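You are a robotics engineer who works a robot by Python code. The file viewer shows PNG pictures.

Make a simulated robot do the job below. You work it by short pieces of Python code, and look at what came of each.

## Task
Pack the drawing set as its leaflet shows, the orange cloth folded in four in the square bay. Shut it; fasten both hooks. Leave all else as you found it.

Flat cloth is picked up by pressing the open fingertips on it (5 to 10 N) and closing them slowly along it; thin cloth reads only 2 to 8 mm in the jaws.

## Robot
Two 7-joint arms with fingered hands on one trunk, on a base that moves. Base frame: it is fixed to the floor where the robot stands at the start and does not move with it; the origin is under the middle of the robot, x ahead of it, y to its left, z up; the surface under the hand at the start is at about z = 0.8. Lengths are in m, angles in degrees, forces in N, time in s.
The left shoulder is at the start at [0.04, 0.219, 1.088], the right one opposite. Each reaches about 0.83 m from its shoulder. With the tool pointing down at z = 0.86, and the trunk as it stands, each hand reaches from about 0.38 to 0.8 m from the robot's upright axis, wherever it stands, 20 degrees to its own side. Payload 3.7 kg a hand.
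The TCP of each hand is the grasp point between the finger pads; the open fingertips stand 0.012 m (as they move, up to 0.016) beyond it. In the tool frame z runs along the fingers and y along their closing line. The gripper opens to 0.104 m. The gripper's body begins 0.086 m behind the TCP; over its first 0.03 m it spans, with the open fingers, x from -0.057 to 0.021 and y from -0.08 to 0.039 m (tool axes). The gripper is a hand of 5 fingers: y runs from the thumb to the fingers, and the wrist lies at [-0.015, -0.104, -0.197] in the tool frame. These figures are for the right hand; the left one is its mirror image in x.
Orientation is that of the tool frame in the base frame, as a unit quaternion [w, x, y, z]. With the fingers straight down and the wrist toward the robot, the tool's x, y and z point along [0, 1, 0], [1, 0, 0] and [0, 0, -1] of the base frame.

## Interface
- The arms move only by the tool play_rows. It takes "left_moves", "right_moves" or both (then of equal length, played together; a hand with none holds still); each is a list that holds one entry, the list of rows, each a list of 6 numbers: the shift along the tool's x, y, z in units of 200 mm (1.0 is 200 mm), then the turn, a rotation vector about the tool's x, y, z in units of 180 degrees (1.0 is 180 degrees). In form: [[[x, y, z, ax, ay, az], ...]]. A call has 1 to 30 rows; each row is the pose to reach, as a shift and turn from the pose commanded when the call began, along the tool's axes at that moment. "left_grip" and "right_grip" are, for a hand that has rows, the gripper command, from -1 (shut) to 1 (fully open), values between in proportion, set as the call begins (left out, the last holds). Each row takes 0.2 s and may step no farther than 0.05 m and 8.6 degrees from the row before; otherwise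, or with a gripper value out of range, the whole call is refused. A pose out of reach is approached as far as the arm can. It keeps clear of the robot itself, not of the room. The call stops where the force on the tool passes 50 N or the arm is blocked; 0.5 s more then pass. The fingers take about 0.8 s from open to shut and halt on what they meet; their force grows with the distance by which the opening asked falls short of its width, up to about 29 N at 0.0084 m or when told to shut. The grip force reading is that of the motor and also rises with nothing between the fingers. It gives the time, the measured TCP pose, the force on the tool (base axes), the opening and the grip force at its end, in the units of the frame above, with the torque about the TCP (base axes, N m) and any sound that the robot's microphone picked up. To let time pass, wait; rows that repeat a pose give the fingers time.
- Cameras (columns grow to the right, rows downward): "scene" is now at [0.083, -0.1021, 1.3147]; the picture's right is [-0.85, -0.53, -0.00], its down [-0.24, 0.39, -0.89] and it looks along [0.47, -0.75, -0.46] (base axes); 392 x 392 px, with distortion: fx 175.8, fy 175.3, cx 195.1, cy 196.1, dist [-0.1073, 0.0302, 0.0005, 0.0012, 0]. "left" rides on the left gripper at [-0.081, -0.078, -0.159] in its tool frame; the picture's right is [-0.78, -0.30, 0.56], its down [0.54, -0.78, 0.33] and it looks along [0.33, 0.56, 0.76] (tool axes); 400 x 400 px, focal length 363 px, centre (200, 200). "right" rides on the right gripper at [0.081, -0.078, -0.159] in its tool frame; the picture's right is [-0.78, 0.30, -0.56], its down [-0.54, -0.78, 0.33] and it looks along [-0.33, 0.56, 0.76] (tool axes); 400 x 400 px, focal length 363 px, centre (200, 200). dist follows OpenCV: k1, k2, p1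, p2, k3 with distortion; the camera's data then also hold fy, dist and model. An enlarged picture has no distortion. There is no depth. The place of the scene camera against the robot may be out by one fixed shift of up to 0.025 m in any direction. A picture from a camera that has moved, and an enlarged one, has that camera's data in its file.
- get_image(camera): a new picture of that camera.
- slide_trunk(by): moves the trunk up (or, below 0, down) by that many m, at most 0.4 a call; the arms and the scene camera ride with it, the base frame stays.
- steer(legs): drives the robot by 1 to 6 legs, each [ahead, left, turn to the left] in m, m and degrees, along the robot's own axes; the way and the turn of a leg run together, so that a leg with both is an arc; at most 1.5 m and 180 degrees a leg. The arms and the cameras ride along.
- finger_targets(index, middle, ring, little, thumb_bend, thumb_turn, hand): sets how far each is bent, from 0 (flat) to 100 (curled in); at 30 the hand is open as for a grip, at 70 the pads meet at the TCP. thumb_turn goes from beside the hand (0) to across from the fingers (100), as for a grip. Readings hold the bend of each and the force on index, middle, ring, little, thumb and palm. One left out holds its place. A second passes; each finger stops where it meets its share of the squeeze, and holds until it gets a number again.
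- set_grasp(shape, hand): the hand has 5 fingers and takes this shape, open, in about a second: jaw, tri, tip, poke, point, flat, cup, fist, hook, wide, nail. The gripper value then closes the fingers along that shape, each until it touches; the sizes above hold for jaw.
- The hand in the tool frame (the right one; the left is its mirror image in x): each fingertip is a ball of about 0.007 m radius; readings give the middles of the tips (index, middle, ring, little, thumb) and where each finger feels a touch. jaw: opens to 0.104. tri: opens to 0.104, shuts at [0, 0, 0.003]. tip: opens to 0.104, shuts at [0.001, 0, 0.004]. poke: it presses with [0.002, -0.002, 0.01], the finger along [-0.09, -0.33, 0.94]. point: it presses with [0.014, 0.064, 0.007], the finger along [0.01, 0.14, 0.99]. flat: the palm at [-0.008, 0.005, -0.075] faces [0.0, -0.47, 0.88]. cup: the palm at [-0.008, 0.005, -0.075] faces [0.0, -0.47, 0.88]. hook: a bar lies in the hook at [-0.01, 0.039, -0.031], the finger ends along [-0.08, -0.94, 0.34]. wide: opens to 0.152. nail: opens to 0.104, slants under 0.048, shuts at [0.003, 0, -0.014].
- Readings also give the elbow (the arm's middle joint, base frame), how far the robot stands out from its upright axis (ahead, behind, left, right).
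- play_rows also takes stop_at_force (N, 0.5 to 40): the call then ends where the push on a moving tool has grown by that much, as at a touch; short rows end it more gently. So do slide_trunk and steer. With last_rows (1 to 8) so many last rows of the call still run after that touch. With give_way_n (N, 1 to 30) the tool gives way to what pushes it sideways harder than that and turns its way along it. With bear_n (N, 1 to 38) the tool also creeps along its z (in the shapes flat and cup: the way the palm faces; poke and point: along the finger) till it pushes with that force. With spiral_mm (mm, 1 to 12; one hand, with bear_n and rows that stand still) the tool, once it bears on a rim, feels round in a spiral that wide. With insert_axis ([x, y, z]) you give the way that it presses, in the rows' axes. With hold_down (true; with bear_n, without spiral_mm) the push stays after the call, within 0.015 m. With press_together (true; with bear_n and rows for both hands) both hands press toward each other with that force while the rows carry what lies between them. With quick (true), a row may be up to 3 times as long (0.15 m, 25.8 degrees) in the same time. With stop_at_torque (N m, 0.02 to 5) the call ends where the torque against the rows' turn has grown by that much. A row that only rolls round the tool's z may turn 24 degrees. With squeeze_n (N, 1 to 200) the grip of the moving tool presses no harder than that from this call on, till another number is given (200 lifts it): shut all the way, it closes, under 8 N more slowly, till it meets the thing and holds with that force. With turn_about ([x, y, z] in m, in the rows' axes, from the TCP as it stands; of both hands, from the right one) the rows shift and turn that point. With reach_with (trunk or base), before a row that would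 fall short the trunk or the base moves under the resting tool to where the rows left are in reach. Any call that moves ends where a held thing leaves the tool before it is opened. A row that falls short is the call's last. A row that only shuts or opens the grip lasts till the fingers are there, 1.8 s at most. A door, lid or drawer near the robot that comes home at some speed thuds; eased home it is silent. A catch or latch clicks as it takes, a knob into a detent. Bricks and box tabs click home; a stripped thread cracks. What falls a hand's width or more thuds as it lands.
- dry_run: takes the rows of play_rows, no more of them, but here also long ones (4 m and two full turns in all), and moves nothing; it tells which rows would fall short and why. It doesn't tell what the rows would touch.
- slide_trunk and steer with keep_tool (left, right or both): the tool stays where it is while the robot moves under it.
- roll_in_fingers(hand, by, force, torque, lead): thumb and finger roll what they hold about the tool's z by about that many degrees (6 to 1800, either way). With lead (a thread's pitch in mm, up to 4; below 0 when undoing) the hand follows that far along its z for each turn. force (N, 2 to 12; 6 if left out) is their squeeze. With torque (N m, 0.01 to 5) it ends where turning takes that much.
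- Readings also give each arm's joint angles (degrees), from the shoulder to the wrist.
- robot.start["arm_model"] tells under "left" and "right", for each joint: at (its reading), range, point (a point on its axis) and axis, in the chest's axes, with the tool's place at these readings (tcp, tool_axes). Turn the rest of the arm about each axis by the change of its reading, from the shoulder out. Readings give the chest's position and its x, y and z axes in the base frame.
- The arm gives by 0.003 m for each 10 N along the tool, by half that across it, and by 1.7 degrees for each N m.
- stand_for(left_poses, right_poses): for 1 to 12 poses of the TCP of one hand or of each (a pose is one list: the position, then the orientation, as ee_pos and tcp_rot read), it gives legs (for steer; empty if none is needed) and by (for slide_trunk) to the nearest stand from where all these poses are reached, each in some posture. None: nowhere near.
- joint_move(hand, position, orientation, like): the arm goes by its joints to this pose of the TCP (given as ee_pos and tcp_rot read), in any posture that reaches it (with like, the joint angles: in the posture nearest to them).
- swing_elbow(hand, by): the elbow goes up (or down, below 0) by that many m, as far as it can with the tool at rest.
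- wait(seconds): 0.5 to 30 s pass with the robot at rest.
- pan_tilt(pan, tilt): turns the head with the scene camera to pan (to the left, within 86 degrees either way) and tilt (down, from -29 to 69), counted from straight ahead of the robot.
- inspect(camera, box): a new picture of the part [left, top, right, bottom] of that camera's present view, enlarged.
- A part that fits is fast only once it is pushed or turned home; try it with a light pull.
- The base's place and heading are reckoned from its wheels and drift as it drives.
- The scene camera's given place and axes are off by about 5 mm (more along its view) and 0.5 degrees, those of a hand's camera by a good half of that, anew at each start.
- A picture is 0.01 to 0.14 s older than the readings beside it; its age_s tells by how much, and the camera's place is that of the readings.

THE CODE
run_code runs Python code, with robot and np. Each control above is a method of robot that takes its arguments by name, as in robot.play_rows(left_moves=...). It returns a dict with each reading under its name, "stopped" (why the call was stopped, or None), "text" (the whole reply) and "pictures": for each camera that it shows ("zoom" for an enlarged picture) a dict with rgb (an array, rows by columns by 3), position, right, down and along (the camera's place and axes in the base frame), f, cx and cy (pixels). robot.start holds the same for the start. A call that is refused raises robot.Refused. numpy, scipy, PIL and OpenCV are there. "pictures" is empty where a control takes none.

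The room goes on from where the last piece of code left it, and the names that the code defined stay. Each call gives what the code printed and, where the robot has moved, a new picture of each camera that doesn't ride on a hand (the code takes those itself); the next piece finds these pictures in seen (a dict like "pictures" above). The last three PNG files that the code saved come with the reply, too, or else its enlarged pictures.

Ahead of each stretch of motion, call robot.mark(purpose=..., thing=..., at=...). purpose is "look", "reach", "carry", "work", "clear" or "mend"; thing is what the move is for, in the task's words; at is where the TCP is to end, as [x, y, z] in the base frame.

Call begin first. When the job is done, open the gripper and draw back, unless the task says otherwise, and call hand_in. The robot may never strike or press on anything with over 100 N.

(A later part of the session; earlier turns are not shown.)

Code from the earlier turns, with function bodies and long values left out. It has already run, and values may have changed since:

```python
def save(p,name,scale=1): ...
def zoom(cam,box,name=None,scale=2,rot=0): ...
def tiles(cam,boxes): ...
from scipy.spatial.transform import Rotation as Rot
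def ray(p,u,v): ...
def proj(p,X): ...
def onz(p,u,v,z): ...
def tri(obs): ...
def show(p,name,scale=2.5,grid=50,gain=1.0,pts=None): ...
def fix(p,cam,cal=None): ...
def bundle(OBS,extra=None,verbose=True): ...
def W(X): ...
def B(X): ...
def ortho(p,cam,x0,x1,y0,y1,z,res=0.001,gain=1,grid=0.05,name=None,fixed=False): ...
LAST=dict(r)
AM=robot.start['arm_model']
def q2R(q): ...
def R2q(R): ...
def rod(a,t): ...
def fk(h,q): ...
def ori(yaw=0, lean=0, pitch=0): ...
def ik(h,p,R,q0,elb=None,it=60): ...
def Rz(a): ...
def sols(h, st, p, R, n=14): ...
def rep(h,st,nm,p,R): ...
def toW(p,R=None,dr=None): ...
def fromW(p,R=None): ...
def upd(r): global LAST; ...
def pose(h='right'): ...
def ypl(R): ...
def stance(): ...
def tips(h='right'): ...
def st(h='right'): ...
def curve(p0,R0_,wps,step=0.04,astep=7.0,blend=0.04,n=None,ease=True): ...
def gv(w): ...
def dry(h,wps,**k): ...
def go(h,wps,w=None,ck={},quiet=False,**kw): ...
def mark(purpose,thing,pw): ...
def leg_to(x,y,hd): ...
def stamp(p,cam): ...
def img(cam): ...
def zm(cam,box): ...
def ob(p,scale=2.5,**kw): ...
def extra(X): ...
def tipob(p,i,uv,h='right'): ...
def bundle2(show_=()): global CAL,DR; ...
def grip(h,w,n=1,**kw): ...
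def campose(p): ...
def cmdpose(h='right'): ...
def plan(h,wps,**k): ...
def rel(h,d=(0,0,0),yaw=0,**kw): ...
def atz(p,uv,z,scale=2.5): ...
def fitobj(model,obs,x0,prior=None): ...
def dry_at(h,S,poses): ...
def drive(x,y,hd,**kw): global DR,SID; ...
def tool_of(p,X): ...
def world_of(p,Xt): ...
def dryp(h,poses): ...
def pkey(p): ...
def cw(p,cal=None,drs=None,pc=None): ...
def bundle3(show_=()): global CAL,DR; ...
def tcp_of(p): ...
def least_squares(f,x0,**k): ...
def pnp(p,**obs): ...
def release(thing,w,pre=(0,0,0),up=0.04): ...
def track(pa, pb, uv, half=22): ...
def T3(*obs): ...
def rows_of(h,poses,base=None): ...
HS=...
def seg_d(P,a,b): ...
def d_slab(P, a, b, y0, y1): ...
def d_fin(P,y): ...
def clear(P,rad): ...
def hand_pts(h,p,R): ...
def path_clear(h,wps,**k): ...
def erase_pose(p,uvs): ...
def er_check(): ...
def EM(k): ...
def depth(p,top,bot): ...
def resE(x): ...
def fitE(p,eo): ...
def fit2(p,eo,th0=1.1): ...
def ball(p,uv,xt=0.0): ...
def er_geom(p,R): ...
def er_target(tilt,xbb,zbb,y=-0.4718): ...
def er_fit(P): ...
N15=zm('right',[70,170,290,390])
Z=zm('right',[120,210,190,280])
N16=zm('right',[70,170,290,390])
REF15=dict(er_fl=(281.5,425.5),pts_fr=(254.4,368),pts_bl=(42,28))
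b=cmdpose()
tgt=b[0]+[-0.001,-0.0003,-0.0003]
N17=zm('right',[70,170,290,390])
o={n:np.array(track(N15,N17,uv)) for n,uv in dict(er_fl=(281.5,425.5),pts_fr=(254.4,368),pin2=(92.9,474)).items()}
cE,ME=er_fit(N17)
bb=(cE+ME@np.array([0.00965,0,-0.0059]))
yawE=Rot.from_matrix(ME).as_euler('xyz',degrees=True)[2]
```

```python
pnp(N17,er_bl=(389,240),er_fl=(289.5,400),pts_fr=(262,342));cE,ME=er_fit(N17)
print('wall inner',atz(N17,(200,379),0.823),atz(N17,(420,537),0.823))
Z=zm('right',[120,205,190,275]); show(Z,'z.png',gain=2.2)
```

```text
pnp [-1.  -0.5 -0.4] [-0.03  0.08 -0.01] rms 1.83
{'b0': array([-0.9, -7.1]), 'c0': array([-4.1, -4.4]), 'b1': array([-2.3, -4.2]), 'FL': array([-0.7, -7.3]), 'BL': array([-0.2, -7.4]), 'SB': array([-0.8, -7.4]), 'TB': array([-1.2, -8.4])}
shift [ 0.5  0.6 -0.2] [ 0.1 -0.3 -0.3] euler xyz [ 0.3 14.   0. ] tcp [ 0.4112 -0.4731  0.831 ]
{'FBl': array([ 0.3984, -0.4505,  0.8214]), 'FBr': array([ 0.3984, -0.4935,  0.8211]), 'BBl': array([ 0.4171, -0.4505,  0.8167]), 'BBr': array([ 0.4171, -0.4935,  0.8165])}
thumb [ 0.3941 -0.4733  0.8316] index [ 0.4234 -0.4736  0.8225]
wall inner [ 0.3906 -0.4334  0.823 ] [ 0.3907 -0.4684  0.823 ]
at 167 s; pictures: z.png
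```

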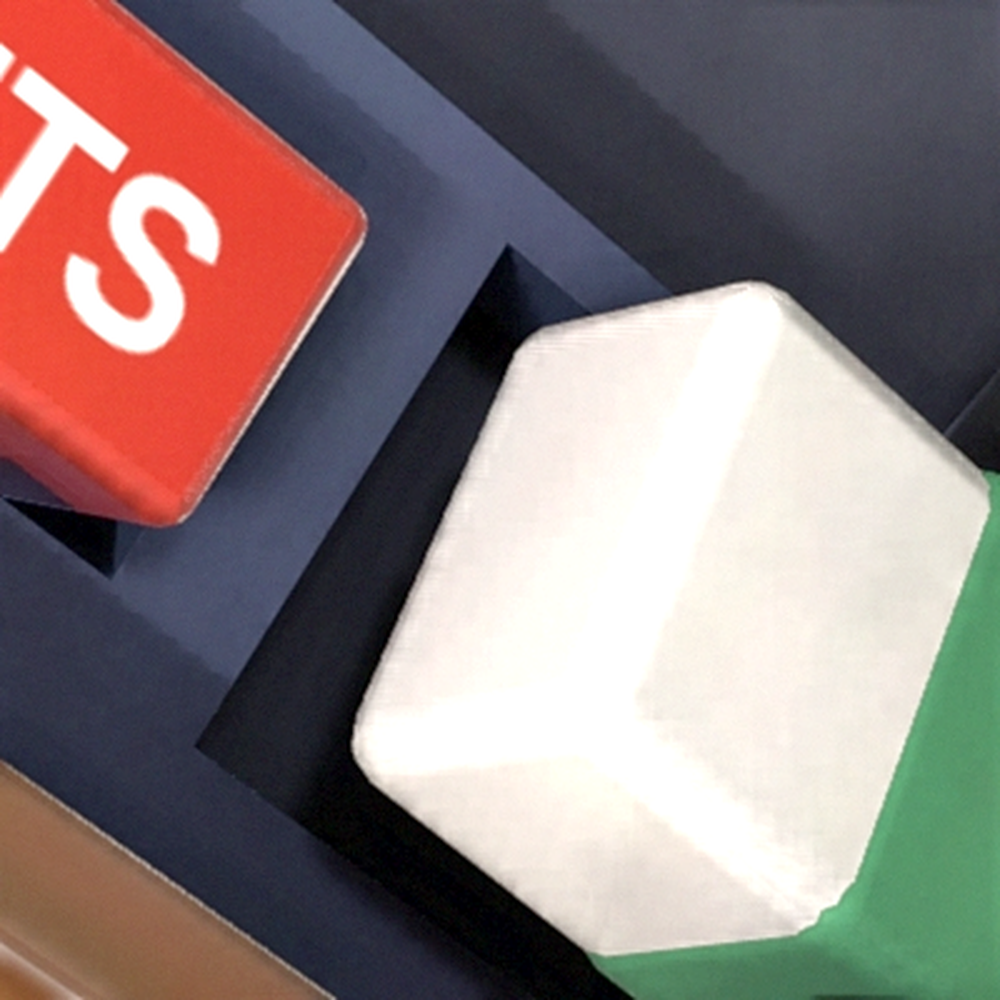

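```python
b=cmdpose()
tgt=b[0]+[0.0008,0,0.0004]
mark('mend','eraser',tgt)
r=upd(robot.play_rows(right_moves=[rows_of('right',[(tgt,b[1])],b)]));st()
N18=zm('right',[70,170,290,390]); show(N18,'n18.png',gain=1.8)
R17=dict(er_fl=(289.5,400),pts_fr=(262,342))
o={n:np.array(track(N17,N18,uv)) for n,uv in R17.items()};o['er_bl']=np.array([389,240])+(o['pts_fr']-R17['pts_fr']);print({k:np.round(v,1) for k,v in o.items()})
pnp(N18,**o);cE,ME=er_fit(N18)
bb=(cE+ME@np.array([0.00965,0,-0.0059]));print('BB',bb)
yawE=Rot.from_matrix(ME).as_euler('xyz',degrees=True)[2]
if 0.4172<bb[0]<0.4186 and abs(yawE-0.3)<1.6 and abs(cE[1]+0.4721)<0.0009:
    release('eraser',0.024)
    N19=zm('right',[70,170,290,390]); show(N19,'n19.png',gain=1.8)
```

```text
t 168.1 stop None | right p [ 0.4136 -0.4726  0.8339] ypl [  3.8  14.2 -14.6] F [-0.2  0.   0.8] w 0.0137 gf 3.8 ff [4.1, 0.1, 0.1, 0.1, 4.0, 0.0]
   q [88.5, 115.8, -137.5, 44.9, -26.4, 38.6, 94.9] elbow [ 0.25 -0.2   1.19] stance [ 0.149  0.307 20.622  1.203]
   extra {'right_touch': [[0.0009, 0.0089, 0.0052], None, None, None, [0.0008, -0.0108, 0.0033]], "right joints allow a turn about the tool's z of": [160.0, -10.0]}
{'er_fl': array([285.3, 404.3]), 'pts_fr': array([258.4, 346.7]), 'er_bl': array([385.4, 244.7])}
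pnp [ 1.  -0.4  0. ] [-0.04 -0.09  0.09] rms 1.80
{'b0': array([-0.9, -7.2]), 'c0': array([-4.3, -4.3]), 'b1': array([-2.4, -4.1]), 'FL': array([-0.8, -7.7]), 'BL': array([-0.4, -7.7]), 'SB': array([-1. , -7.3]), 'TB': array([-2. , -8.9])}
shift [ 0.5  0.6 -0.1] [ 0.  -0.2 -0.4] euler xyz [ 0.3 13.8  0. ] tcp [ 0.4117 -0.4729  0.8315]
{'FBl': array([ 0.399 , -0.4503,  0.8218]), 'FBr': array([ 0.3989, -0.4933,  0.8216]), 'BBl': array([ 0.4177, -0.4503,  0.8172]), 'BBr': array([ 0.4177, -0.4933,  0.817 ])}
thumb [ 0.3946 -0.4731  0.832 ] index [ 0.424  -0.4734  0.823 ]
BB [ 0.4177 -0.4718  0.8171]
t 170.8 stop None | right p [ 0.413  -0.4719  0.8745] ypl [  3.8  14.2 -14.6] F [ 0.2  0.2 -0.5] w 0.0237 gf 0.1 ff [0.0, 0.0, 0.0, 0.1, 0.0, 0.1]
   q [75.6, 118.0, -125.8, 50.3, -26.6, 39.7, 97.7] elbow [ 0.242 -0.199  1.227] stance [ 0.149  0.307 20.622  1.203]
   extra {"right joints allow a turn about the tool's z of": [170.0, -20.0]}
at 171 s; pictures: scene, n18.png, n19.png
```

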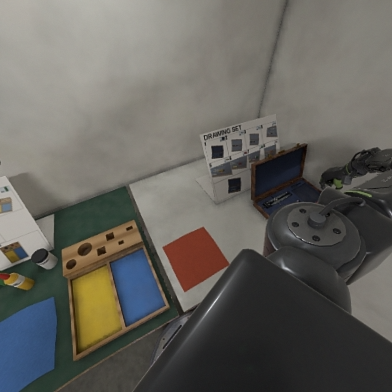

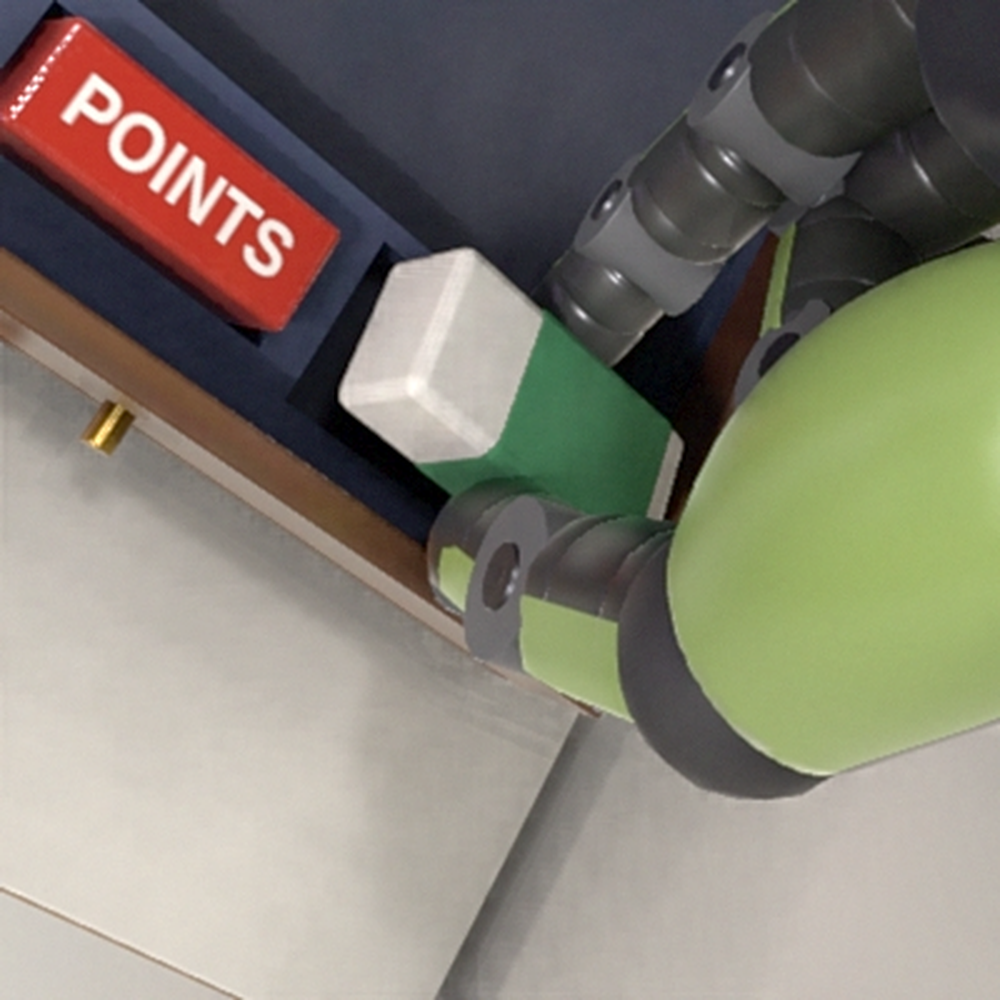

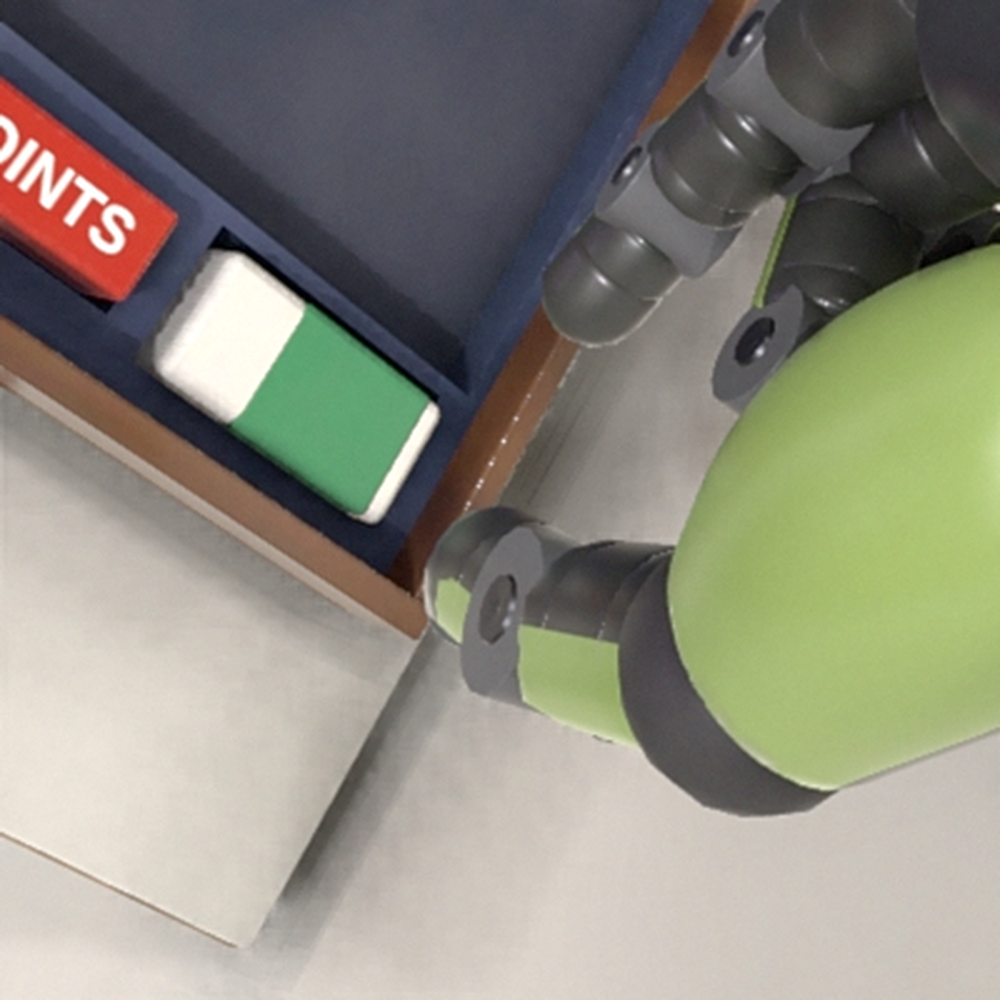

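```python
pnp(N19,er_bl=(220,229),pts_fr=(110,313),bay_fr=(466,393))
print({n:atz(N19,uv,0.8168) for n,uv in dict(b0=(307,301),c0=(240,416),b1=(430,399),c1=(364,513)).items()})
print({k:v for k,v in LAST.items() if k not in('pictures','text') and not k.startswith('left') and not k.startswith('right')})
print(HS)
print(robot.start['arm_model']['right'])
S1=zm('scene',[230,110,392,272]);show(S1,'s1.png',gain=1.5)
L1=img('left');show(L1,'l1.png')
```

```text
pnp [-0.6  0.8  1. ] [ 0.01 -0.01  0.11] rms 1.61
{'b0': array([ 0.417 , -0.4652,  0.8168]), 'c0': array([ 0.3981, -0.4661,  0.8168]), 'b1': array([ 0.417 , -0.4924,  0.8168]), 'c1': array([ 0.3972, -0.4926,  0.8168])}
{'stopped': None, 't': 170.8, 'trunk travel left (down, up)': [-0.44, 0.032], 'robot x, y, heading': [0.2471, 0.2318, 0.0], 'stands out': [0.501, 0.315, 0.311, 0.874], 'chest position': [0.2494, 0.228, 1.2026], 'chest axes': [[1.0, 0.0014, -0.0001], [-0.0014, 1.0, 0.0031], [0.0001, -0.0031, 1.0]], 'head pan, tilt': [-50.1, 48.0]}
[[ 0.     0.018  0.004  0.008]
 [ 0.     0.034 -0.01   0.011]
 [ 0.     0.04  -0.04   0.012]
 [ 0.     0.025 -0.085  0.017]
 [ 0.    -0.02   0.003  0.008]
 [ 0.    -0.037 -0.01   0.011]
 [ 0.    -0.05  -0.04   0.014]
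 [ 0.    -0.05  -0.08   0.021]
 [-0.012  0.022 -0.045  0.013]
 [-0.03   0.02  -0.052  0.013]
 [-0.045  0.015 -0.062  0.013]
 [-0.035  0.014 -0.1    0.025]
 [ 0.     0.014 -0.1    0.025]
 [-0.035 -0.03  -0.12   0.026]
 [ 0.    -0.045 -0.115  0.028]
 [-0.015 -0.07  -0.153  0.04 ]
 [-0.015 -0.104 -0.197  0.054]
 [ 0.086 -0.086 -0.171  0.026]
 [ 0.045 -0.085 -0.165  0.015]]
{'at': [123.24, 73.69, -61.15, 94.48, 90.9, -115.26, 20.68], 'range': [[-66.0, 170.0], [-23.0, 147.0], [-147.0, 147.0], [2.0, 144.0], [-164.0, 164.0], [-115.0, 115.0], [-172.0, 172.0]], 'point': [[0.0388, -0.1483, 0.0009], [0.0388, -0.2168, 0.0011], [0.0611, -0.3081, 0.016], [0.122, -0.5162, 0.0679], [0.1666, -0.5048, 0.152], [0.2498, -0.4407, 0.3211], [0.2829, -0.4408, 0.2772]], 'axis': [[0.0, -1.0, 0.0021], [0.549, -0.0018, -0.8358], [0.2347, -0.9594, 0.1562], [-0.8679, -0.1345, 0.4781], [0.4181, 0.322, 0.8494], [0.2818, -0.9349, 0.2157], [0.6027, -0.0025, -0.798]], 'slides': [False, False, False, False, False, False, False], 'tcp': [0.3544, -0.4263, 0.1239], 'tool_axes': [[0.0, 1.0, -0.0031], [1.0, 0.0, 0.001], [0.001, -0.0031, -1.0]], 'ax': array([[ 0.    , -1.    ,  0.0021],
       [ 0.549 , -0.0018, -0.8358],
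       [ 0.2347, -0.9594,  0.1562],
       [-0.8679, -0.1345,  0.4781],
       [ 0.4181,  0.322 ,  0.8494],
       [ 0.2818, -0.9349,  0.2157],
       [ 0.6027, -0.0025, -0.798 ]]), 'pt': array([[ 0.0388, -0.1483,  0.0009],
       [ 0.0388, -0.2168,  0.0011],
       [ 0.0611, -0.3081,  0.016 ],
       [ 0.122 , -0.5162,  0.0679],
       [ 0.1666, -0.5048,  0.152 ],
       [ 0.2498, -0.4407,  0.3211],
       [ 0.2829, -0.4408,  0.2772]]), 'R': array([[ 0.    ,  1.    ,  0.001 ],
       [ 1.    ,  0.    , -0.0031],
       [-0.0031,  0.001 , -1.    ]])}
at 171 s; pictures: s1.png, l1.png
```

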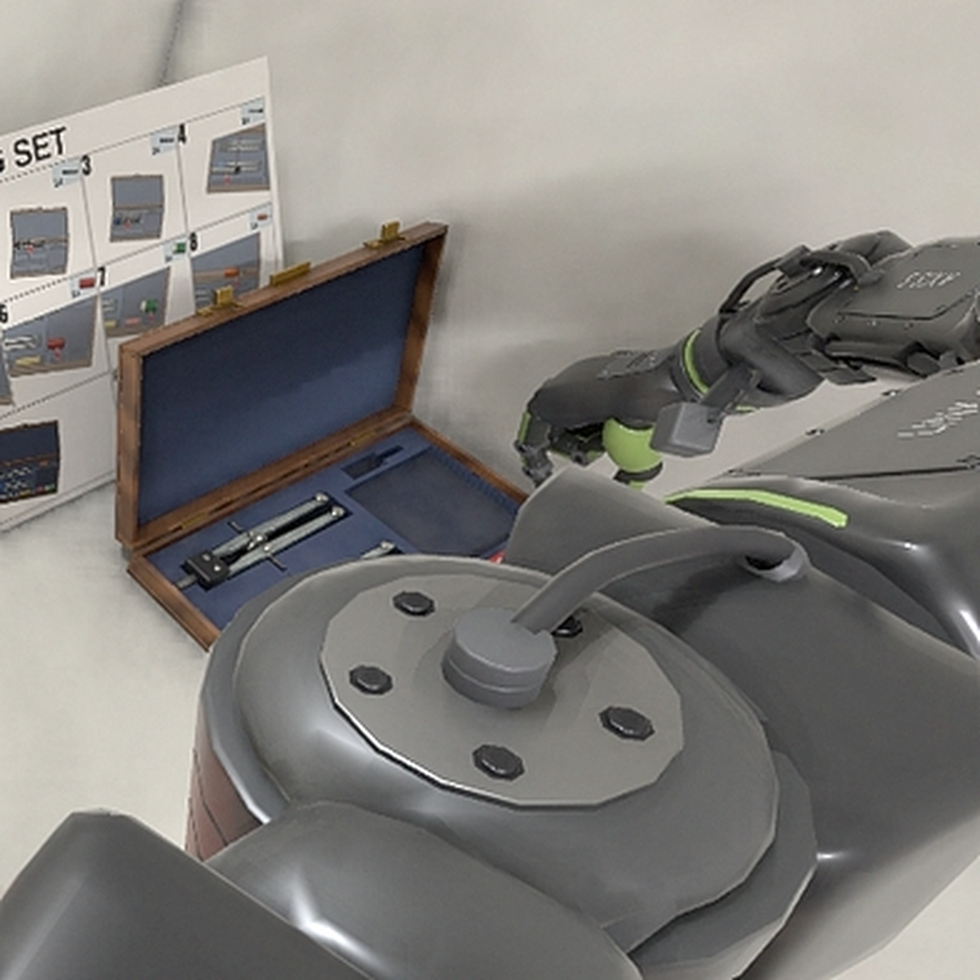

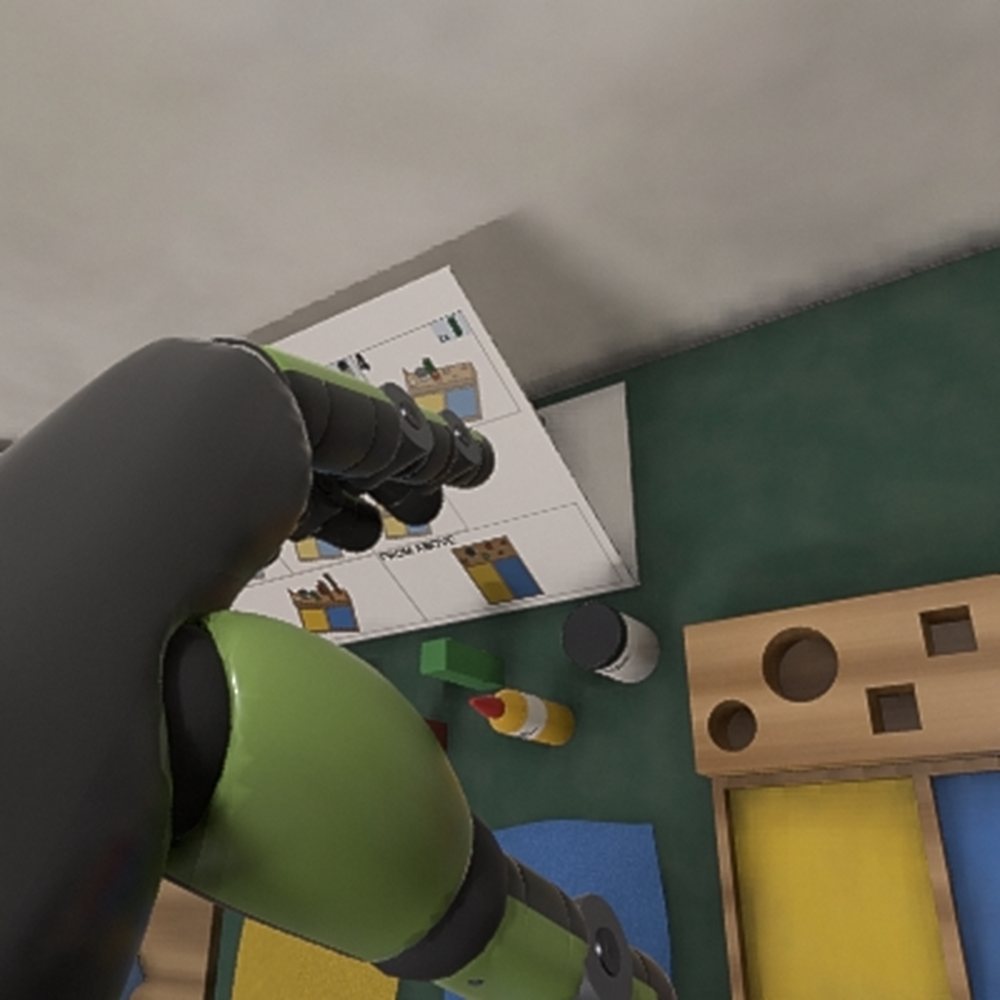

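```python
from PIL import Image, ImageDraw
def arm_pts(h,q,S):
    pp,RR,pts,ax=fk(h,q);C=np.array([S[0],S[1],S[3]]);Rc=Rz(S[2])
    return Rc@pp+C,Rc@RR,pts@Rc.T+C,ax@Rc.T
def overlay(P,sph,name,gain=1.5):
    q=cw(P);im=Image.fromarray(np.clip(P['rgb']*gain,0,255).astype('uint8'));s=1000/im.size[0];im=im.resize((1000,1000),Image.BICUBIC);d=ImageDraw.Draw(im)
    for X,r,c in sph:
        uv=np.array(proj(q,np.array(X))).ravel()*s;dist=(np.array(X)-q['position'])@q['along'];rr=r/dist*q['f']*s
        d.ellipse([uv[0]-rr,uv[1]-rr,uv[0]+rr,uv[1]+rr],outline=c)
    im.save(name)
qn=np.array(LAST['right_joint angles']);p_,R_,pts,ax=arm_pts('right',qn,stance());print(p_,pose()[0]);print(pts)
print('upper',np.linalg.norm(pts[3]-pts[1]),'fore',np.linalg.norm(pts[5]-pts[3]))
S2=zm('scene',[280,120,392,232])
Ph,rh=hand_pts('right',*pose())
sph=[(a,b,'red') for a,b in zip(Ph,rh)]+[(pts[4]+(pts[5]-pts[4])*t,0.045,'yellow') for t in (0,0.33,0.66,1)]+[(pts[3],0.055,'cyan')]
overlay(S2,sph,'s2.png')
```

```text
[ 0.407  -0.4695  0.8785] [ 0.413  -0.4719  0.8745]
[[ 0.2372  0.1819  1.2035]
 [ 0.2613  0.1178  1.2037]
 [ 0.2504  0.024   1.215 ]
 [ 0.2378 -0.1983  1.2263]
 [ 0.2676 -0.2824  1.1911]
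 [ 0.3523 -0.433   1.0923]
 [ 0.3742 -0.4443  1.0431]]
upper 0.31784082192931473 fore 0.2935004752081123
at 171 s; pictures: s2.png
```

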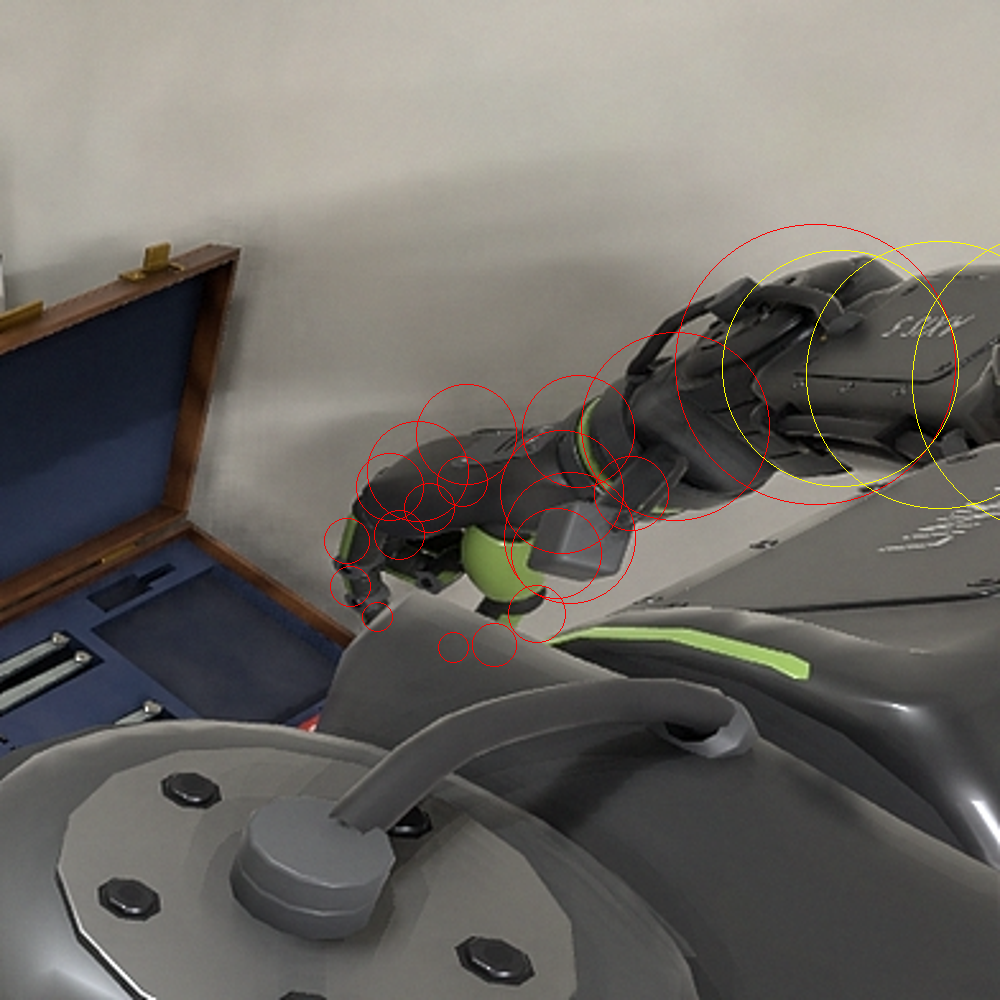

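```python
d=robot.dry_run(right_moves=[[[0,0,-0.2,0,0,0]]]);print({k:v for k,v in d.items() if k!='pictures'})
def arm_spheres(h,q,S):
    p,R,pts,ax=arm_pts(h,q,S);Ph,rh=hand_pts(h,p,R)
    U=np.array([pts[1]+(pts[3]-pts[1])*t for t in np.linspace(0,1,7)]);Fm=np.array([pts[3]+(pts[5]-pts[3])*t for t in np.linspace(0,1,11)])
    return np.vstack([Ph,U,Fm]),np.r_[rh,[0.062]*7,np.interp(np.linspace(0,1,11),[0,0.35,1],[0.062,0.05,0.046])],p,R,pts
from scipy.optimize import minimize
SD=np.array([0.889,-0.377,0.8135])
def search(h,xb,x0,yawlim=(-45,10),hdlim=(30,100),zmax=1.23):
    lo,hi=np.array(AM[h]['range']).T
    def un(v): return v[:7]*57.3,np.array([xb,v[7],v[8]*57.3,v[9]])
    def cons(v):
        q,S=un(v);P,r,p,R,pts=arm_spheres(h,q,S);c=clear(P,r);y=ypl(R)
        return np.r_[np.concatenate(list(c.values()))-v[10],(y[0]-yawlim[0])/100,(yawlim[1]-y[0])/100,(30-abs(y[1]))/100,(22-abs(y[2]))/100,S[1]-0.34*np.sin(np.radians(S[2]))*(S[2]>0)+0.531-0.08]
    def eq(v):
        q,S=un(v);return arm_pts(h,q,S)[0]-SD
    bnds=[((a+10)/57.3,(b-10)/57.3) for a,b in zip(lo,hi)]+[(-0.2,0.3),(hdlim[0]/57.3,hdlim[1]/57.3),(1.0,zmax),(-1,1)]
    bnds[3]=(20/57.3,bnds[3][1])
    s=minimize(lambda v:-v[10]*10,x0,method='SLSQP',bounds=bnds,constraints=[dict(type='ineq',fun=lambda v:cons(v)*10),dict(type='eq',fun=lambda v:eq(v)*10)],options=dict(maxiter=60))
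    q,S=un(s.x);P,r,p,R,pts=arm_spheres(h,q,S)
    print(h,xb,'ok',s.success,'clr %.3f'%s.x[10],'S',S.round(3),'ypl',ypl(R).round(0),'q',q.round(0),'elbow',pts[3].round(3),'wrist',pts[5].round(3),{k:(round(float(v.min()),3),int(v.argmin())) for k,v in clear(P,r).items()})
    return q,S,R
def seed(h,S,R):
    Z=sols(h,S,SD,R)
    if not Z: return None
    z=max(Z,key=lambda z:z[2][2]);return np.r_[z[1]/57.3,S[1],S[2]/57.3,S[3],0]
import time
t0=time.time()
x0=seed('right',(0.2,-0.1,60,1.23),ori(-25,20,-15));print(x0)
if x0 is not None:
    for xb in (0.2,0.17):
        search('right',xb,x0)
    search('right',0.2,x0,yawlim=(-20,10))
print(time.time()-t0)
```

```text
{'stopped': None, 'text': 'every row is in reach\nright fingertips at the last pose, as now bent (base frame): [[0.247, -0.591, 0.903], [0.24, -0.584, 0.958], [0.236, -0.596, 0.972], [0.234, -0.605, 0.98], [0.212, -0.578, 0.913]]', 'every row is in reach': '', 'right fingertips at the last pose, as now bent (base frame)': [[0.247, -0.591, 0.903], [0.24, -0.584, 0.958], [0.236, -0.596, 0.972], [0.234, -0.605, 0.98], [0.212, -0.578, 0.913]]}
[-1.1518  1.274   0.5934  1.2216  1.0646 -1.0646  1.1169 -0.1     1.0471  1.23    0.    ]
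right 0.2 ok False clr 0.005 S [ 0.2   -0.152 61.67   1.23 ] ypl [-35.   7. -20.] q [-53. 110. -41.  72. 154. -18.  45.] elbow [ 0.716 -0.289  1.277] wrist [ 0.87  -0.348  1.034] {'back': (0.005, 17), 'right': (0.083, 11), 'sheet': (0.005, 33), 'fin': (0.041, 5), 'lid': (0.185, 33)}
right 0.17 ok True clr -0.001 S [ 0.17  -0.142 65.235  1.228] ypl [-33.  11. -21.] q [-56. 102. -36.  58. 154. -30.  38.] elbow [ 0.69  -0.279  1.247] wrist [ 0.882 -0.339  1.034] {'back': (-0.001, 12), 'right': (0.088, 11), 'sheet': (-0.001, 33), 'fin': (0.041, 5), 'lid': (0.173, 31)}
right 0.2 ok False clr 0.002 S [ 0.2   -0.148 63.011  1.23 ] ypl [-20.  10. -19.] q [-50. 109. -45.  74. 154. -12.  31.] elbow [ 0.717 -0.28   1.28 ] wrist [ 0.863 -0.343  1.033] {'back': (0.002, 12), 'right': (0.096, 11), 'sheet': (0.002, 33), 'fin': (0.035, 5), 'lid': (0.181, 33)}
6.183949947357178
at 171 s; pictures: scene
```

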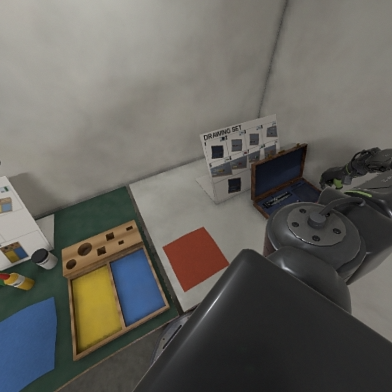

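```python
def geo_search(h,yaw,pitchlim=13,xb=0.2,leanlim=30):
    # wrist + forearm by geometry only
    best=None
    sg=1 if h=='left' else -1
    for lean in range(-leanlim,leanlim+1,3):
        for pit in (-pitchlim,-pitchlim/2,0):
            R=ori(yaw,lean,pit);P,r=hand_pts(h,SD,R);w=P[16]
            c0=min(v.min() for v in clear(P,r).values())
            if best and c0<best[0]: continue
            for sy in (-0.22,-0.1):
                S=np.array([xb+0.21,sy,1.23]);a=w-S;L=np.linalg.norm(a);a/=L
                if L>0.6: continue
                t=(0.318**2-0.2935**2+L*L)/(2*L);rr=np.sqrt(0.318**2-t*t);up=np.array([0,0,1.])-a*a[2];up/=np.linalg.norm(up)
                e=S+a*t+rr*up
                Fm=np.array([e+(w-e)*t for t in np.linspace(0,1,11)]);c1=min(v.min() for v in clear(Fm,np.interp(np.linspace(0,1,11),[0,0.35,1],[0.062,0.05,0.046])).values())
                c=min(c0,c1)
                if best is None or c>best[0]: best=(c,lean,pit,sy,w.round(3),e.round(3),round(c0,3),round(c1,3))
    return best
for h in ('right','left'):
    for yaw in range(-180,180,15):
        b=geo_search(h,yaw);print(h,yaw,'skew',((yaw+15+90)%180)-90,'%.3f'%b[0],*b[1:])
```

```text
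right -180 skew 15 -0.036 -30 -13 -0.22 [ 0.946 -0.256  0.992] [ 0.724 -0.241  1.184] -0.036 -0.028
right -165 skew 30 -0.003 -30 -13 -0.22 [ 0.913 -0.246  0.992] [ 0.727 -0.236  1.22 ] -0.003 0.0
right -150 skew 45 0.003 -21 -13 -0.22 [ 0.893 -0.27   1.009] [ 0.726 -0.252  1.25 ] 0.003 0.005
right -135 skew 60 -0.002 -18 -13 -0.22 [ 0.872 -0.28   1.014] [ 0.723 -0.26   1.266] -0.0 -0.002
right -120 skew 75 -0.009 -15 -13 -0.22 [ 0.857 -0.293  1.018] [ 0.72  -0.27   1.277] -0.004 -0.009
right -105 skew -90 -0.013 -12 -13 -0.22 [ 0.846 -0.307  1.021] [ 0.717 -0.281  1.283] -0.007 -0.013
right -90 skew -75 -0.017 -9 -6.5 -0.22 [ 0.842 -0.296  1.016] [ 0.719 -0.274  1.282] -0.008 -0.017
right -75 skew -60 -0.013 -3 -13 -0.22 [ 0.849 -0.329  1.028] [ 0.714 -0.295  1.286] -0.013 -0.011
right -60 skew -45 -0.008 6 -6.5 -0.22 [ 0.854 -0.303  1.021] [ 0.719 -0.278  1.28 ] -0.008 -0.008
right -45 skew -30 -0.001 9 -13 -0.22 [ 0.862 -0.323  1.029] [ 0.716 -0.29   1.281] 0.0 -0.001
right -30 skew -15 -0.000 24 -13 -0.22 [ 0.877 -0.285  1.016] [ 0.723 -0.263  1.266] -0.0 0.001
right -15 skew 0 -0.010 21 -13 -0.22 [ 0.85  -0.301  1.02 ] [ 0.719 -0.277  1.281] 0.006 -0.01
right 0 skew 15 -0.024 9 -13 -0.22 [ 0.832 -0.358  1.029] [ 0.707 -0.317  1.291] 0.004 -0.024
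right 15 skew 30 -0.019 -9 -13 -0.22 [ 0.846 -0.439  1.024] [ 0.693 -0.362  1.262] 0.002 -0.019
right 30 skew 45 -0.013 -3 -13 -0.22 [ 0.853 -0.428  1.028] [ 0.696 -0.355  1.265] -0.001 -0.013
right 45 skew 60 -0.007 -6 -13 -0.22 [ 0.875 -0.444  1.026] [ 0.696 -0.358  1.242] -0.007 -0.007
right 60 skew 75 -0.003 -3 -13 -0.22 [ 0.883 -0.44   1.028] [ 0.698 -0.354  1.239] -0.003 -0.001
right 75 skew -90 0.001 0 -13 -0.22 [ 0.889 -0.436  1.029] [ 0.7   -0.351  1.237] 0.007 0.001
right 90 skew -75 0.003 0 -13 -0.22 [ 0.904 -0.434  1.029] [ 0.702 -0.346  1.223] 0.006 0.003
right 105 skew -60 0.003 3 -13 -0.22 [ 0.907 -0.431  1.029] [ 0.703 -0.344  1.221] 0.003 0.005
right 120 skew -45 0.002 9 -13 -0.22 [ 0.901 -0.436  1.029] [ 0.701 -0.348  1.224] 0.009 0.002
right 135 skew -30 0.002 12 -13 -0.22 [ 0.908 -0.439  1.027] [ 0.701 -0.348  1.214] 0.002 0.002
right 150 skew -15 -0.008 15 -13 -0.22 [ 0.918 -0.441  1.025] [ 0.7   -0.346  1.198] -0.008 -0.002
right 165 skew 0 -0.026 12 -13 -0.22 [ 0.936 -0.421  1.027] [ 0.704 -0.332  1.183] -0.026 -0.018
left -180 skew 15 -0.036 -30 -13 -0.22 [ 0.946 -0.282  1.007] [ 0.724 -0.257  1.198] -0.036 -0.028
left -165 skew 30 -0.010 -30 -13 -0.22 [ 0.92  -0.271  1.007] [ 0.726 -0.252  1.228] -0.01 -0.002
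left -150 skew 45 0.009 -24 -13 -0.22 [ 0.901 -0.285  1.016] [ 0.725 -0.261  1.25 ] 0.009 0.011
left -135 skew 60 0.012 -18 -13 -0.22 [ 0.892 -0.3    1.023] [ 0.722 -0.272  1.261] 0.018 0.012
left -120 skew 75 0.013 -12 -13 -0.22 [ 0.891 -0.313  1.027] [ 0.721 -0.28   1.264] 0.019 0.013
left -105 skew -90 0.014 -6 -13 -0.22 [ 0.896 -0.32   1.029] [ 0.72  -0.284  1.261] 0.014 0.016
left -90 skew -75 0.014 -3 -13 -0.22 [ 0.893 -0.32   1.029] [ 0.72  -0.284  1.264] 0.015 0.014
left -75 skew -60 0.007 0 -13 -0.22 [ 0.889 -0.318  1.029] [ 0.72  -0.283  1.266] 0.007 0.012
left -60 skew -45 0.002 0 -13 -0.22 [ 0.873 -0.32   1.029] [ 0.718 -0.286  1.275] 0.002 0.004
left -45 skew -30 -0.002 0 -13 -0.22 [ 0.859 -0.326  1.029] [ 0.715 -0.292  1.282] -0.0 -0.002
left -30 skew -15 -0.004 6 -13 -0.22 [ 0.858 -0.316  1.026] [ 0.717 -0.286  1.281] -0.004 -0.004
left -15 skew 0 -0.011 12 -13 -0.22 [ 0.849 -0.305  1.021] [ 0.718 -0.279  1.282] 0.001 -0.011
left 0 skew 15 -0.024 3 -13 -0.22 [ 0.832 -0.351  1.028] [ 0.708 -0.312  1.291] 0.004 -0.024
left 15 skew 30 -0.019 -15 -13 -0.22 [ 0.845 -0.432  1.025] [ 0.694 -0.358  1.266] -0.01 -0.019
left 30 skew 45 -0.013 -12 -13 -0.22 [ 0.855 -0.432  1.027] [ 0.696 -0.356  1.262] -0.001 -0.013
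left 45 skew 60 -0.008 -12 -13 -0.22 [ 0.87  -0.439  1.027] [ 0.697 -0.356  1.249] -0.006 -0.008
left 60 skew 75 -0.011 -3 -13 -0.22 [ 0.857 -0.425  1.029] [ 0.697 -0.351  1.264] -0.011 -0.01
left 75 skew -90 -0.015 3 -13 -0.22 [ 0.849 -0.425  1.028] [ 0.696 -0.354  1.268] -0.013 -0.015
left 90 skew -75 -0.017 6 -13 -0.22 [ 0.852 -0.434  1.026] [ 0.695 -0.358  1.262] -0.017 -0.015
left 105 skew -60 -0.017 9 -13 -0.22 [ 0.857 -0.445  1.024] [ 0.693 -0.362  1.253] -0.017 -0.017
left 120 skew -45 -0.016 12 -13 -0.22 [ 0.866 -0.456  1.021] [ 0.692 -0.366  1.24 ] -0.013 -0.016
left 135 skew -30 -0.015 15 -13 -0.22 [ 0.88  -0.467  1.018] [ 0.691 -0.368  1.22 ] -0.008 -0.015
left 150 skew -15 -0.012 15 -13 -0.22 [ 0.903 -0.466  1.018] [ 0.693 -0.361  1.193] -0.008 -0.012
left 165 skew 0 -0.024 6 -13 -0.22 [ 0.934 -0.428  1.026] [ 0.702 -0.336  1.18 ] -0.024 -0.016
at 171 s; pictures: none, as the robot has not moved
```

```python
HS_tip=HS.copy()
HS_point=np.array([[0.014,0.063,0.0,0.008],[0.013,0.059,-0.025,0.011],[0.012,0.052,-0.048,0.013],[0.004,0.028,-0.08,0.019],[0.0,-0.005,-0.025,0.014],[0.005,-0.025,-0.035,0.014],[0,-0.04,-0.05,0.016]]+HS_tip[7:].tolist())
HS_open=np.array([[0.006,0.059,0.004,0.008],[0.006,0.06,-0.02,0.011],[0.006,0.053,-0.048,0.013],[0.004,0.028,-0.08,0.019],[0.0,-0.06,0.002,0.009],[0.0,-0.06,-0.02,0.011],[0,-0.057,-0.045,0.014]]+HS_tip[7:].tolist())
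def clear2(P,rad):   # the leaflet as a prism along y (the hand slides along it)
    Q=P.copy();Q[:,1]=-0.367
    return {'back':0.964-P[:,0]-rad,'sheet':d_slab(Q,(0.636,0.802),(0.784,1.068),-0.447,-0.035)-0.003-rad,'fin':d_fin(Q,-0.367)-rad,'right':P[:,1]+0.531-rad,'plate':np.hypot(np.maximum(P[:,0]-0.83,0),P[:,2]-0.803)-rad}
FT=np.array([0.889,-0.377,0.8205])
def search2(xb,q0,hd0,hdlim=(20,65),zmax=1.225,pitlim=(-45,-10),yawlim=(-120,120),marg=10):
    h='right';lo,hi=np.array(AM[h]['range']).T
    def un(v): return v[:7]*57.3,np.array([xb,v[7],v[8]*57.3,v[9]])
    def cons(v):
        q,S=un(v);P,r,p,R,pts=arm_spheres(h,q,S);c=clear2(P,r);fd=R@np.array([0.01,0.14,0.99]);y=ypl(R)
        return np.r_[np.concatenate(list(c.values()))-v[10],-fd[2]-np.cos(np.radians(38)),(y[0]-yawlim[0])/100,(yawlim[1]-y[0])/100,S[1]-0.34*np.sin(np.radians(S[2]))+0.531-0.08]
    def eq(v):
        q,S=un(v);return arm_spheres(h,q,S)[0][0]-FT
    bnds=[((a+marg)/57.3,(b-marg)/57.3) for a,b in zip(lo,hi)]+[(-0.2,0.3),(hdlim[0]/57.3,hdlim[1]/57.3),(1.0,zmax),(-1,1)]
    bnds[3]=(20/57.3,bnds[3][1])
    x0=np.r_[np.array(q0)/57.3,-0.12,hd0/57.3,1.22,0]
    s=minimize(lambda v:-v[10]*10,x0,method='SLSQP',bounds=bnds,constraints=[dict(type='ineq',fun=lambda v:cons(v)*10),dict(type='eq',fun=lambda v:eq(v)*10)],options=dict(maxiter=80))
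    q,S=un(s.x);P,r,p,R,pts=arm_spheres(h,q,S)
    print(xb,'ok',s.success,'eq %.4f'%np.abs(eq(s.x)).max(),'clr %.3f'%s.x[10],'S',S.round(3),'ypl',ypl(R).round(0),'q',q.round(0),'elb',pts[3].round(3),'wr',pts[5].round(3),{k:(round(float(v.min()),3),int(v.argmin())) for k,v in clear2(P,r).items()})
    return q,S,R
HS=HS_point
qa=[-53,110,-41,72,154,-18,45];qb=[120,70,-130,55,-30,30,90]
for xb in (0.16,0.19):
    for q0 in (qa,qb,[120,70,-130,55,-30,30,0],[120,70,-130,55,-30,30,160],[150,60,120,60,150,-10,45]):
        search2(xb,q0,55)
HS=HS_tip
```

```text
0.16 ok True eq 0.0000 clr 0.026 S [ 0.16  -0.153 61.149  1.225] ypl [-14.  13. -38.] q [-44. 108. -39.  60. 154. -47.  18.] elb [ 0.67  -0.31   1.277] wr [ 0.884 -0.346  1.079] {'back': (0.026, 16), 'sheet': (0.026, 34), 'fin': (0.036, 5), 'right': (0.101, 11), 'plate': (0.054, 0)}
0.16 ok True eq 0.0000 clr -0.021 S [ 0.16  -0.2   38.32   1.225] ypl [ 89.  21. -41.] q [  99.   68. -137.   70.  -93.   42.  139.] elb [ 0.608 -0.49   1.233] wr [ 0.825 -0.373  1.073] {'back': (0.034, 10), 'sheet': (-0.021, 35), 'fin': (-0.02, 17), 'right': (-0.021, 25), 'plate': (0.054, 0)}
0.16 ok True eq 0.0000 clr -0.004 S [ 0.16  -0.2   42.006  1.225] ypl [-120.   -2.  -42.] q [  98.   69. -137.   64.  -66.   52.  -32.] elb [ 0.623 -0.467  1.23 ] wr [ 0.852 -0.364  1.078] {'back': (-0.004, 17), 'sheet': (-0.004, 34), 'fin': (0.017, 11), 'right': (0.002, 25), 'plate': (0.053, 1)}
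0.16 ok True eq 0.0000 clr 0.026 S [ 0.16  -0.143 65.     1.225] ypl [ -6.   8. -39.] q [-56. 109. -52.  57.  15.  46. 162.] elb [ 0.683 -0.256  1.266] wr [ 0.882 -0.368  1.081] {'back': (0.026, 12), 'sheet': (0.026, 34), 'fin': (0.035, 5), 'right': (0.094, 11), 'plate': (0.054, 0)}
0.16 ok True eq 0.0000 clr 0.026 S [ 0.16  -0.15  62.273  1.225] ypl [-14.  13. -37.] q [140.  73. 137.  59. 154. -47.  17.] elb [ 0.671 -0.306  1.277] wr [ 0.884 -0.345  1.079] {'back': (0.026, 16), 'sheet': (0.026, 34), 'fin': (0.036, 5), 'right': (0.101, 11), 'plate': (0.054, 0)}
0.19 ok False eq 0.0000 clr 0.030 S [ 0.19  -0.157 59.737  1.225] ypl [-20.  12. -36.] q [-38. 113. -46.  73. 154. -38.  26.] elb [ 0.693 -0.316  1.305] wr [ 0.878 -0.347  1.079] {'back': (0.03, 17), 'sheet': (0.03, 34), 'fin': (0.035, 5), 'right': (0.099, 11), 'plate': (0.054, 0)}
0.19 ok True eq 0.0000 clr -0.033 S [ 0.19   0.133 20.313  1.171] ypl [ 55.  37. -19.] q [  97.   78. -136.   54.  -56.   20.  102.] elb [ 0.485 -0.316  1.169] wr [ 0.736 -0.383  1.031] {'back': (0.067, 0), 'sheet': (-0.033, 16), 'fin': (-0.033, 15), 'right': (0.094, 6), 'plate': (0.05, 4)}
0.19 ok True eq 0.0000 clr -0.003 S [ 0.19  -0.2   34.578  1.225] ypl [-120.   -5.  -38.] q [  98.   58. -137.   68.  -72.   52.  -22.] elb [ 0.641 -0.472  1.237] wr [ 0.851 -0.345  1.076] {'back': (-0.003, 17), 'sheet': (-0.003, 34), 'fin': (0.016, 11), 'right': (-0.003, 25), 'plate': (0.053, 1)}
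0.19 ok True eq 0.0000 clr 0.030 S [ 0.19  -0.143 65.     1.225] ypl [-20.   6. -38.] q [-56. 114. -60.  69.  32.  42. 162.] elb [ 0.714 -0.236  1.281] wr [ 0.877 -0.374  1.081] {'back': (0.03, 17), 'sheet': (0.03, 34), 'fin': (0.036, 5), 'right': (0.086, 11), 'plate': (0.054, 0)}
0.19 ok False eq 0.0000 clr 0.030 S [ 0.19  -0.154 60.927  1.225] ypl [-20.  12. -36.] q [146.  68. 130.  72. 154. -38.  25.] elb [ 0.694 -0.312  1.305] wr [ 0.878 -0.347  1.079] {'back': (0.03, 17), 'sheet': (0.03, 34), 'fin': (0.035, 5), 'right': (0.099, 11), 'plate': (0.054, 0)}
at 171 s; pictures: none, as the robot has not moved
```

```python
HS=HS_point
TIPP=HS_point[0,:3]
def scan(S,R,tip,q0=[20,115,-90,55,0,45,120]):
    p=tip-R@TIPP;C=np.array([S[0],S[1],S[3]]);Rc=Rz(S[2]);pc=Rc.T@(p-C);Rr=Rc.T@R
    Sh=AM['right']['pt'][1];w=pc+Rr@np.array([-0.015,-0.104,-0.197]);a=w-Sh;L=np.linalg.norm(a);a/=L
    up=np.array([0,0,1.])-a*a[2];up/=np.linalg.norm(up);sd=np.cross(a,up);t=(0.318**2-0.2935**2+L*L)/(2*L);rr=np.sqrt(0.318**2-t*t)
    print('S',S,'ypl',ypl(R).round(0),'L %.3f'%L,'tcp',p.round(3))
    q=np.array(q0,float)
    for ang in (60,40,20,0,-20,-40):
        e=Sh+a*t+rr*(up*np.cos(np.radians(ang))+sd*np.sin(np.radians(ang)))
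        for _ in range(2): q,err,pts=ik('right',pc,Rr,q,e)
        P,r,_,_,pts=arm_spheres('right',q,S)
        print('  ',ang,'err %.4f'%err,q.round(0),'elb',pts[3].round(3),{k:(round(float(v.min()),3),int(v.argmin())) for k,v in clear2(P,r).items()})
for S,R in [((0.17,-0.13,90,1.22),ori(0,10,-38)),((0.17,-0.13,75,1.22),ori(0,10,-38)),((0.17,-0.13,90,1.22),ori(15,5,-39))]:
    scan(S,R,FT)
HS=HS_tip
```

```text
S (0.17, -0.13, 90, 1.22) ypl [ -0.  10. -38.] L 0.578 tcp [ 0.839 -0.384  0.861]
   60 err 0.0151 [  88.  134. -135.   45.  -64.   60.  172.] elb [ 0.625 -0.301  1.216] {'back': (0.026, 11), 'sheet': (0.005, 33), 'fin': (0.033, 5), 'right': (0.098, 10), 'plate': (0.052, 0)}
   40 err 0.0025 [  83.  130. -144.   45.  -49.   55.  172.] elb [ 0.637 -0.287  1.23 ] {'back': (0.027, 11), 'sheet': (0.01, 33), 'fin': (0.033, 5), 'right': (0.097, 10), 'plate': (0.053, 0)}
   20 err 0.0001 [  81.  129. -147.   45.  -45.   54.  171.] elb [ 0.641 -0.282  1.233] {'back': (0.027, 12), 'sheet': (0.012, 33), 'fin': (0.034, 5), 'right': (0.097, 10), 'plate': (0.054, 0)}
   0 err 0.0001 [  81.  129. -147.   45.  -45.   54.  171.] elb [ 0.641 -0.282  1.233] {'back': (0.027, 12), 'sheet': (0.012, 33), 'fin': (0.034, 5), 'right': (0.097, 10), 'plate': (0.054, 0)}
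   -20 err 0.0001 [  81.  129. -147.   45.  -45.   54.  171.] elb [ 0.641 -0.282  1.233] {'back': (0.027, 12), 'sheet': (0.012, 33), 'fin': (0.034, 5), 'right': (0.097, 10), 'plate': (0.054, 0)}
   -40 err 0.0005 [  81.  129. -147.   45.  -45.   54.  171.] elb [ 0.641 -0.282  1.233] {'back': (0.027, 12), 'sheet': (0.012, 33), 'fin': (0.034, 5), 'right': (0.097, 10), 'plate': (0.054, 0)}
S (0.17, -0.13, 75, 1.22) ypl [ -0.  10. -38.] L 0.552 tcp [ 0.839 -0.384  0.861]
   60 err 0.0083 [  46.  108. -127.   59.  -29.   44.  172.] elb [ 0.667 -0.295  1.272] {'back': (0.026, 11), 'sheet': (0.022, 34), 'fin': (0.033, 5), 'right': (0.097, 10), 'plate': (0.052, 0)}
   40 err 0.0017 [  42.  108. -126.   59.  -25.   44.  172.] elb [ 0.67  -0.289  1.274] {'back': (0.027, 11), 'sheet': (0.023, 34), 'fin': (0.034, 5), 'right': (0.097, 10), 'plate': (0.053, 0)}
   20 err 0.0005 [  42.  108. -126.   59.  -24.   44.  172.] elb [ 0.67  -0.288  1.274] {'back': (0.027, 11), 'sheet': (0.023, 34), 'fin': (0.034, 5), 'right': (0.097, 10), 'plate': (0.053, 0)}
   0 err 0.0000 [  32.  106. -123.   59.  -14.   42.  167.] elb [ 0.677 -0.273  1.275] {'back': (0.027, 11), 'sheet': (0.024, 34), 'fin': (0.034, 5), 'right': (0.097, 10), 'plate': (0.054, 0)}
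   -20 err 0.0000 [  -5.  102. -105.   59.   14.   42.  152.] elb [ 0.693 -0.231  1.267] {'back': (0.027, 11), 'sheet': (0.026, 34), 'fin': (0.034, 5), 'right': (0.097, 10), 'plate': (0.054, 0)}
   -40 err 0.0000 [-53. 102. -75.  59.  41.  47. 139.] elb [ 0.703 -0.192  1.245] {'back': (0.027, 11), 'sheet': (0.024, 33), 'fin': (0.034, 5), 'right': (0.097, 10), 'plate': (0.054, 0)}
S (0.17, -0.13, 90, 1.22) ypl [ 15.   5. -39.] L 0.595 tcp [ 0.844 -0.4    0.861]
   60 err 0.0000 [  97.  135. -128.   34.  -71.   68.  153.] elb [ 0.622 -0.301  1.182] {'back': (0.016, 11), 'sheet': (-0.002, 33), 'fin': (0.037, 5), 'right': (0.091, 10), 'plate': (0.054, 0)}
   40 err 0.0000 [  92.  131. -143.   34.  -51.   62.  150.] elb [ 0.634 -0.29   1.2  ] {'back': (0.016, 11), 'sheet': (0.004, 33), 'fin': (0.037, 5), 'right': (0.091, 10), 'plate': (0.054, 0)}
   20 err 0.0001 [  90.  130. -147.   34.  -44.   61.  149.] elb [ 0.638 -0.285  1.205] {'back': (0.016, 11), 'sheet': (0.006, 33), 'fin': (0.037, 5), 'right': (0.091, 10), 'plate': (0.054, 0)}
   0 err 0.0001 [  90.  130. -147.   34.  -44.   61.  149.] elb [ 0.638 -0.285  1.205] {'back': (0.016, 11), 'sheet': (0.006, 33), 'fin': (0.037, 5), 'right': (0.091, 10), 'plate': (0.054, 0)}
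   -20 err 0.0001 [  90.  130. -147.   34.  -44.   61.  149.] elb [ 0.638 -0.285  1.205] {'back': (0.016, 11), 'sheet': (0.006, 33), 'fin': (0.037, 5), 'right': (0.091, 10), 'plate': (0.054, 0)}
   -40 err 0.0001 [  90.  130. -147.   34.  -44.   61.  149.] elb [ 0.638 -0.285  1.205] {'back': (0.016, 11), 'sheet': (0.006, 33), 'fin': (0.037, 5), 'right': (0.091, 10), 'plate': (0.054, 0)}
at 171 s; pictures: none, as the robot has not moved
```

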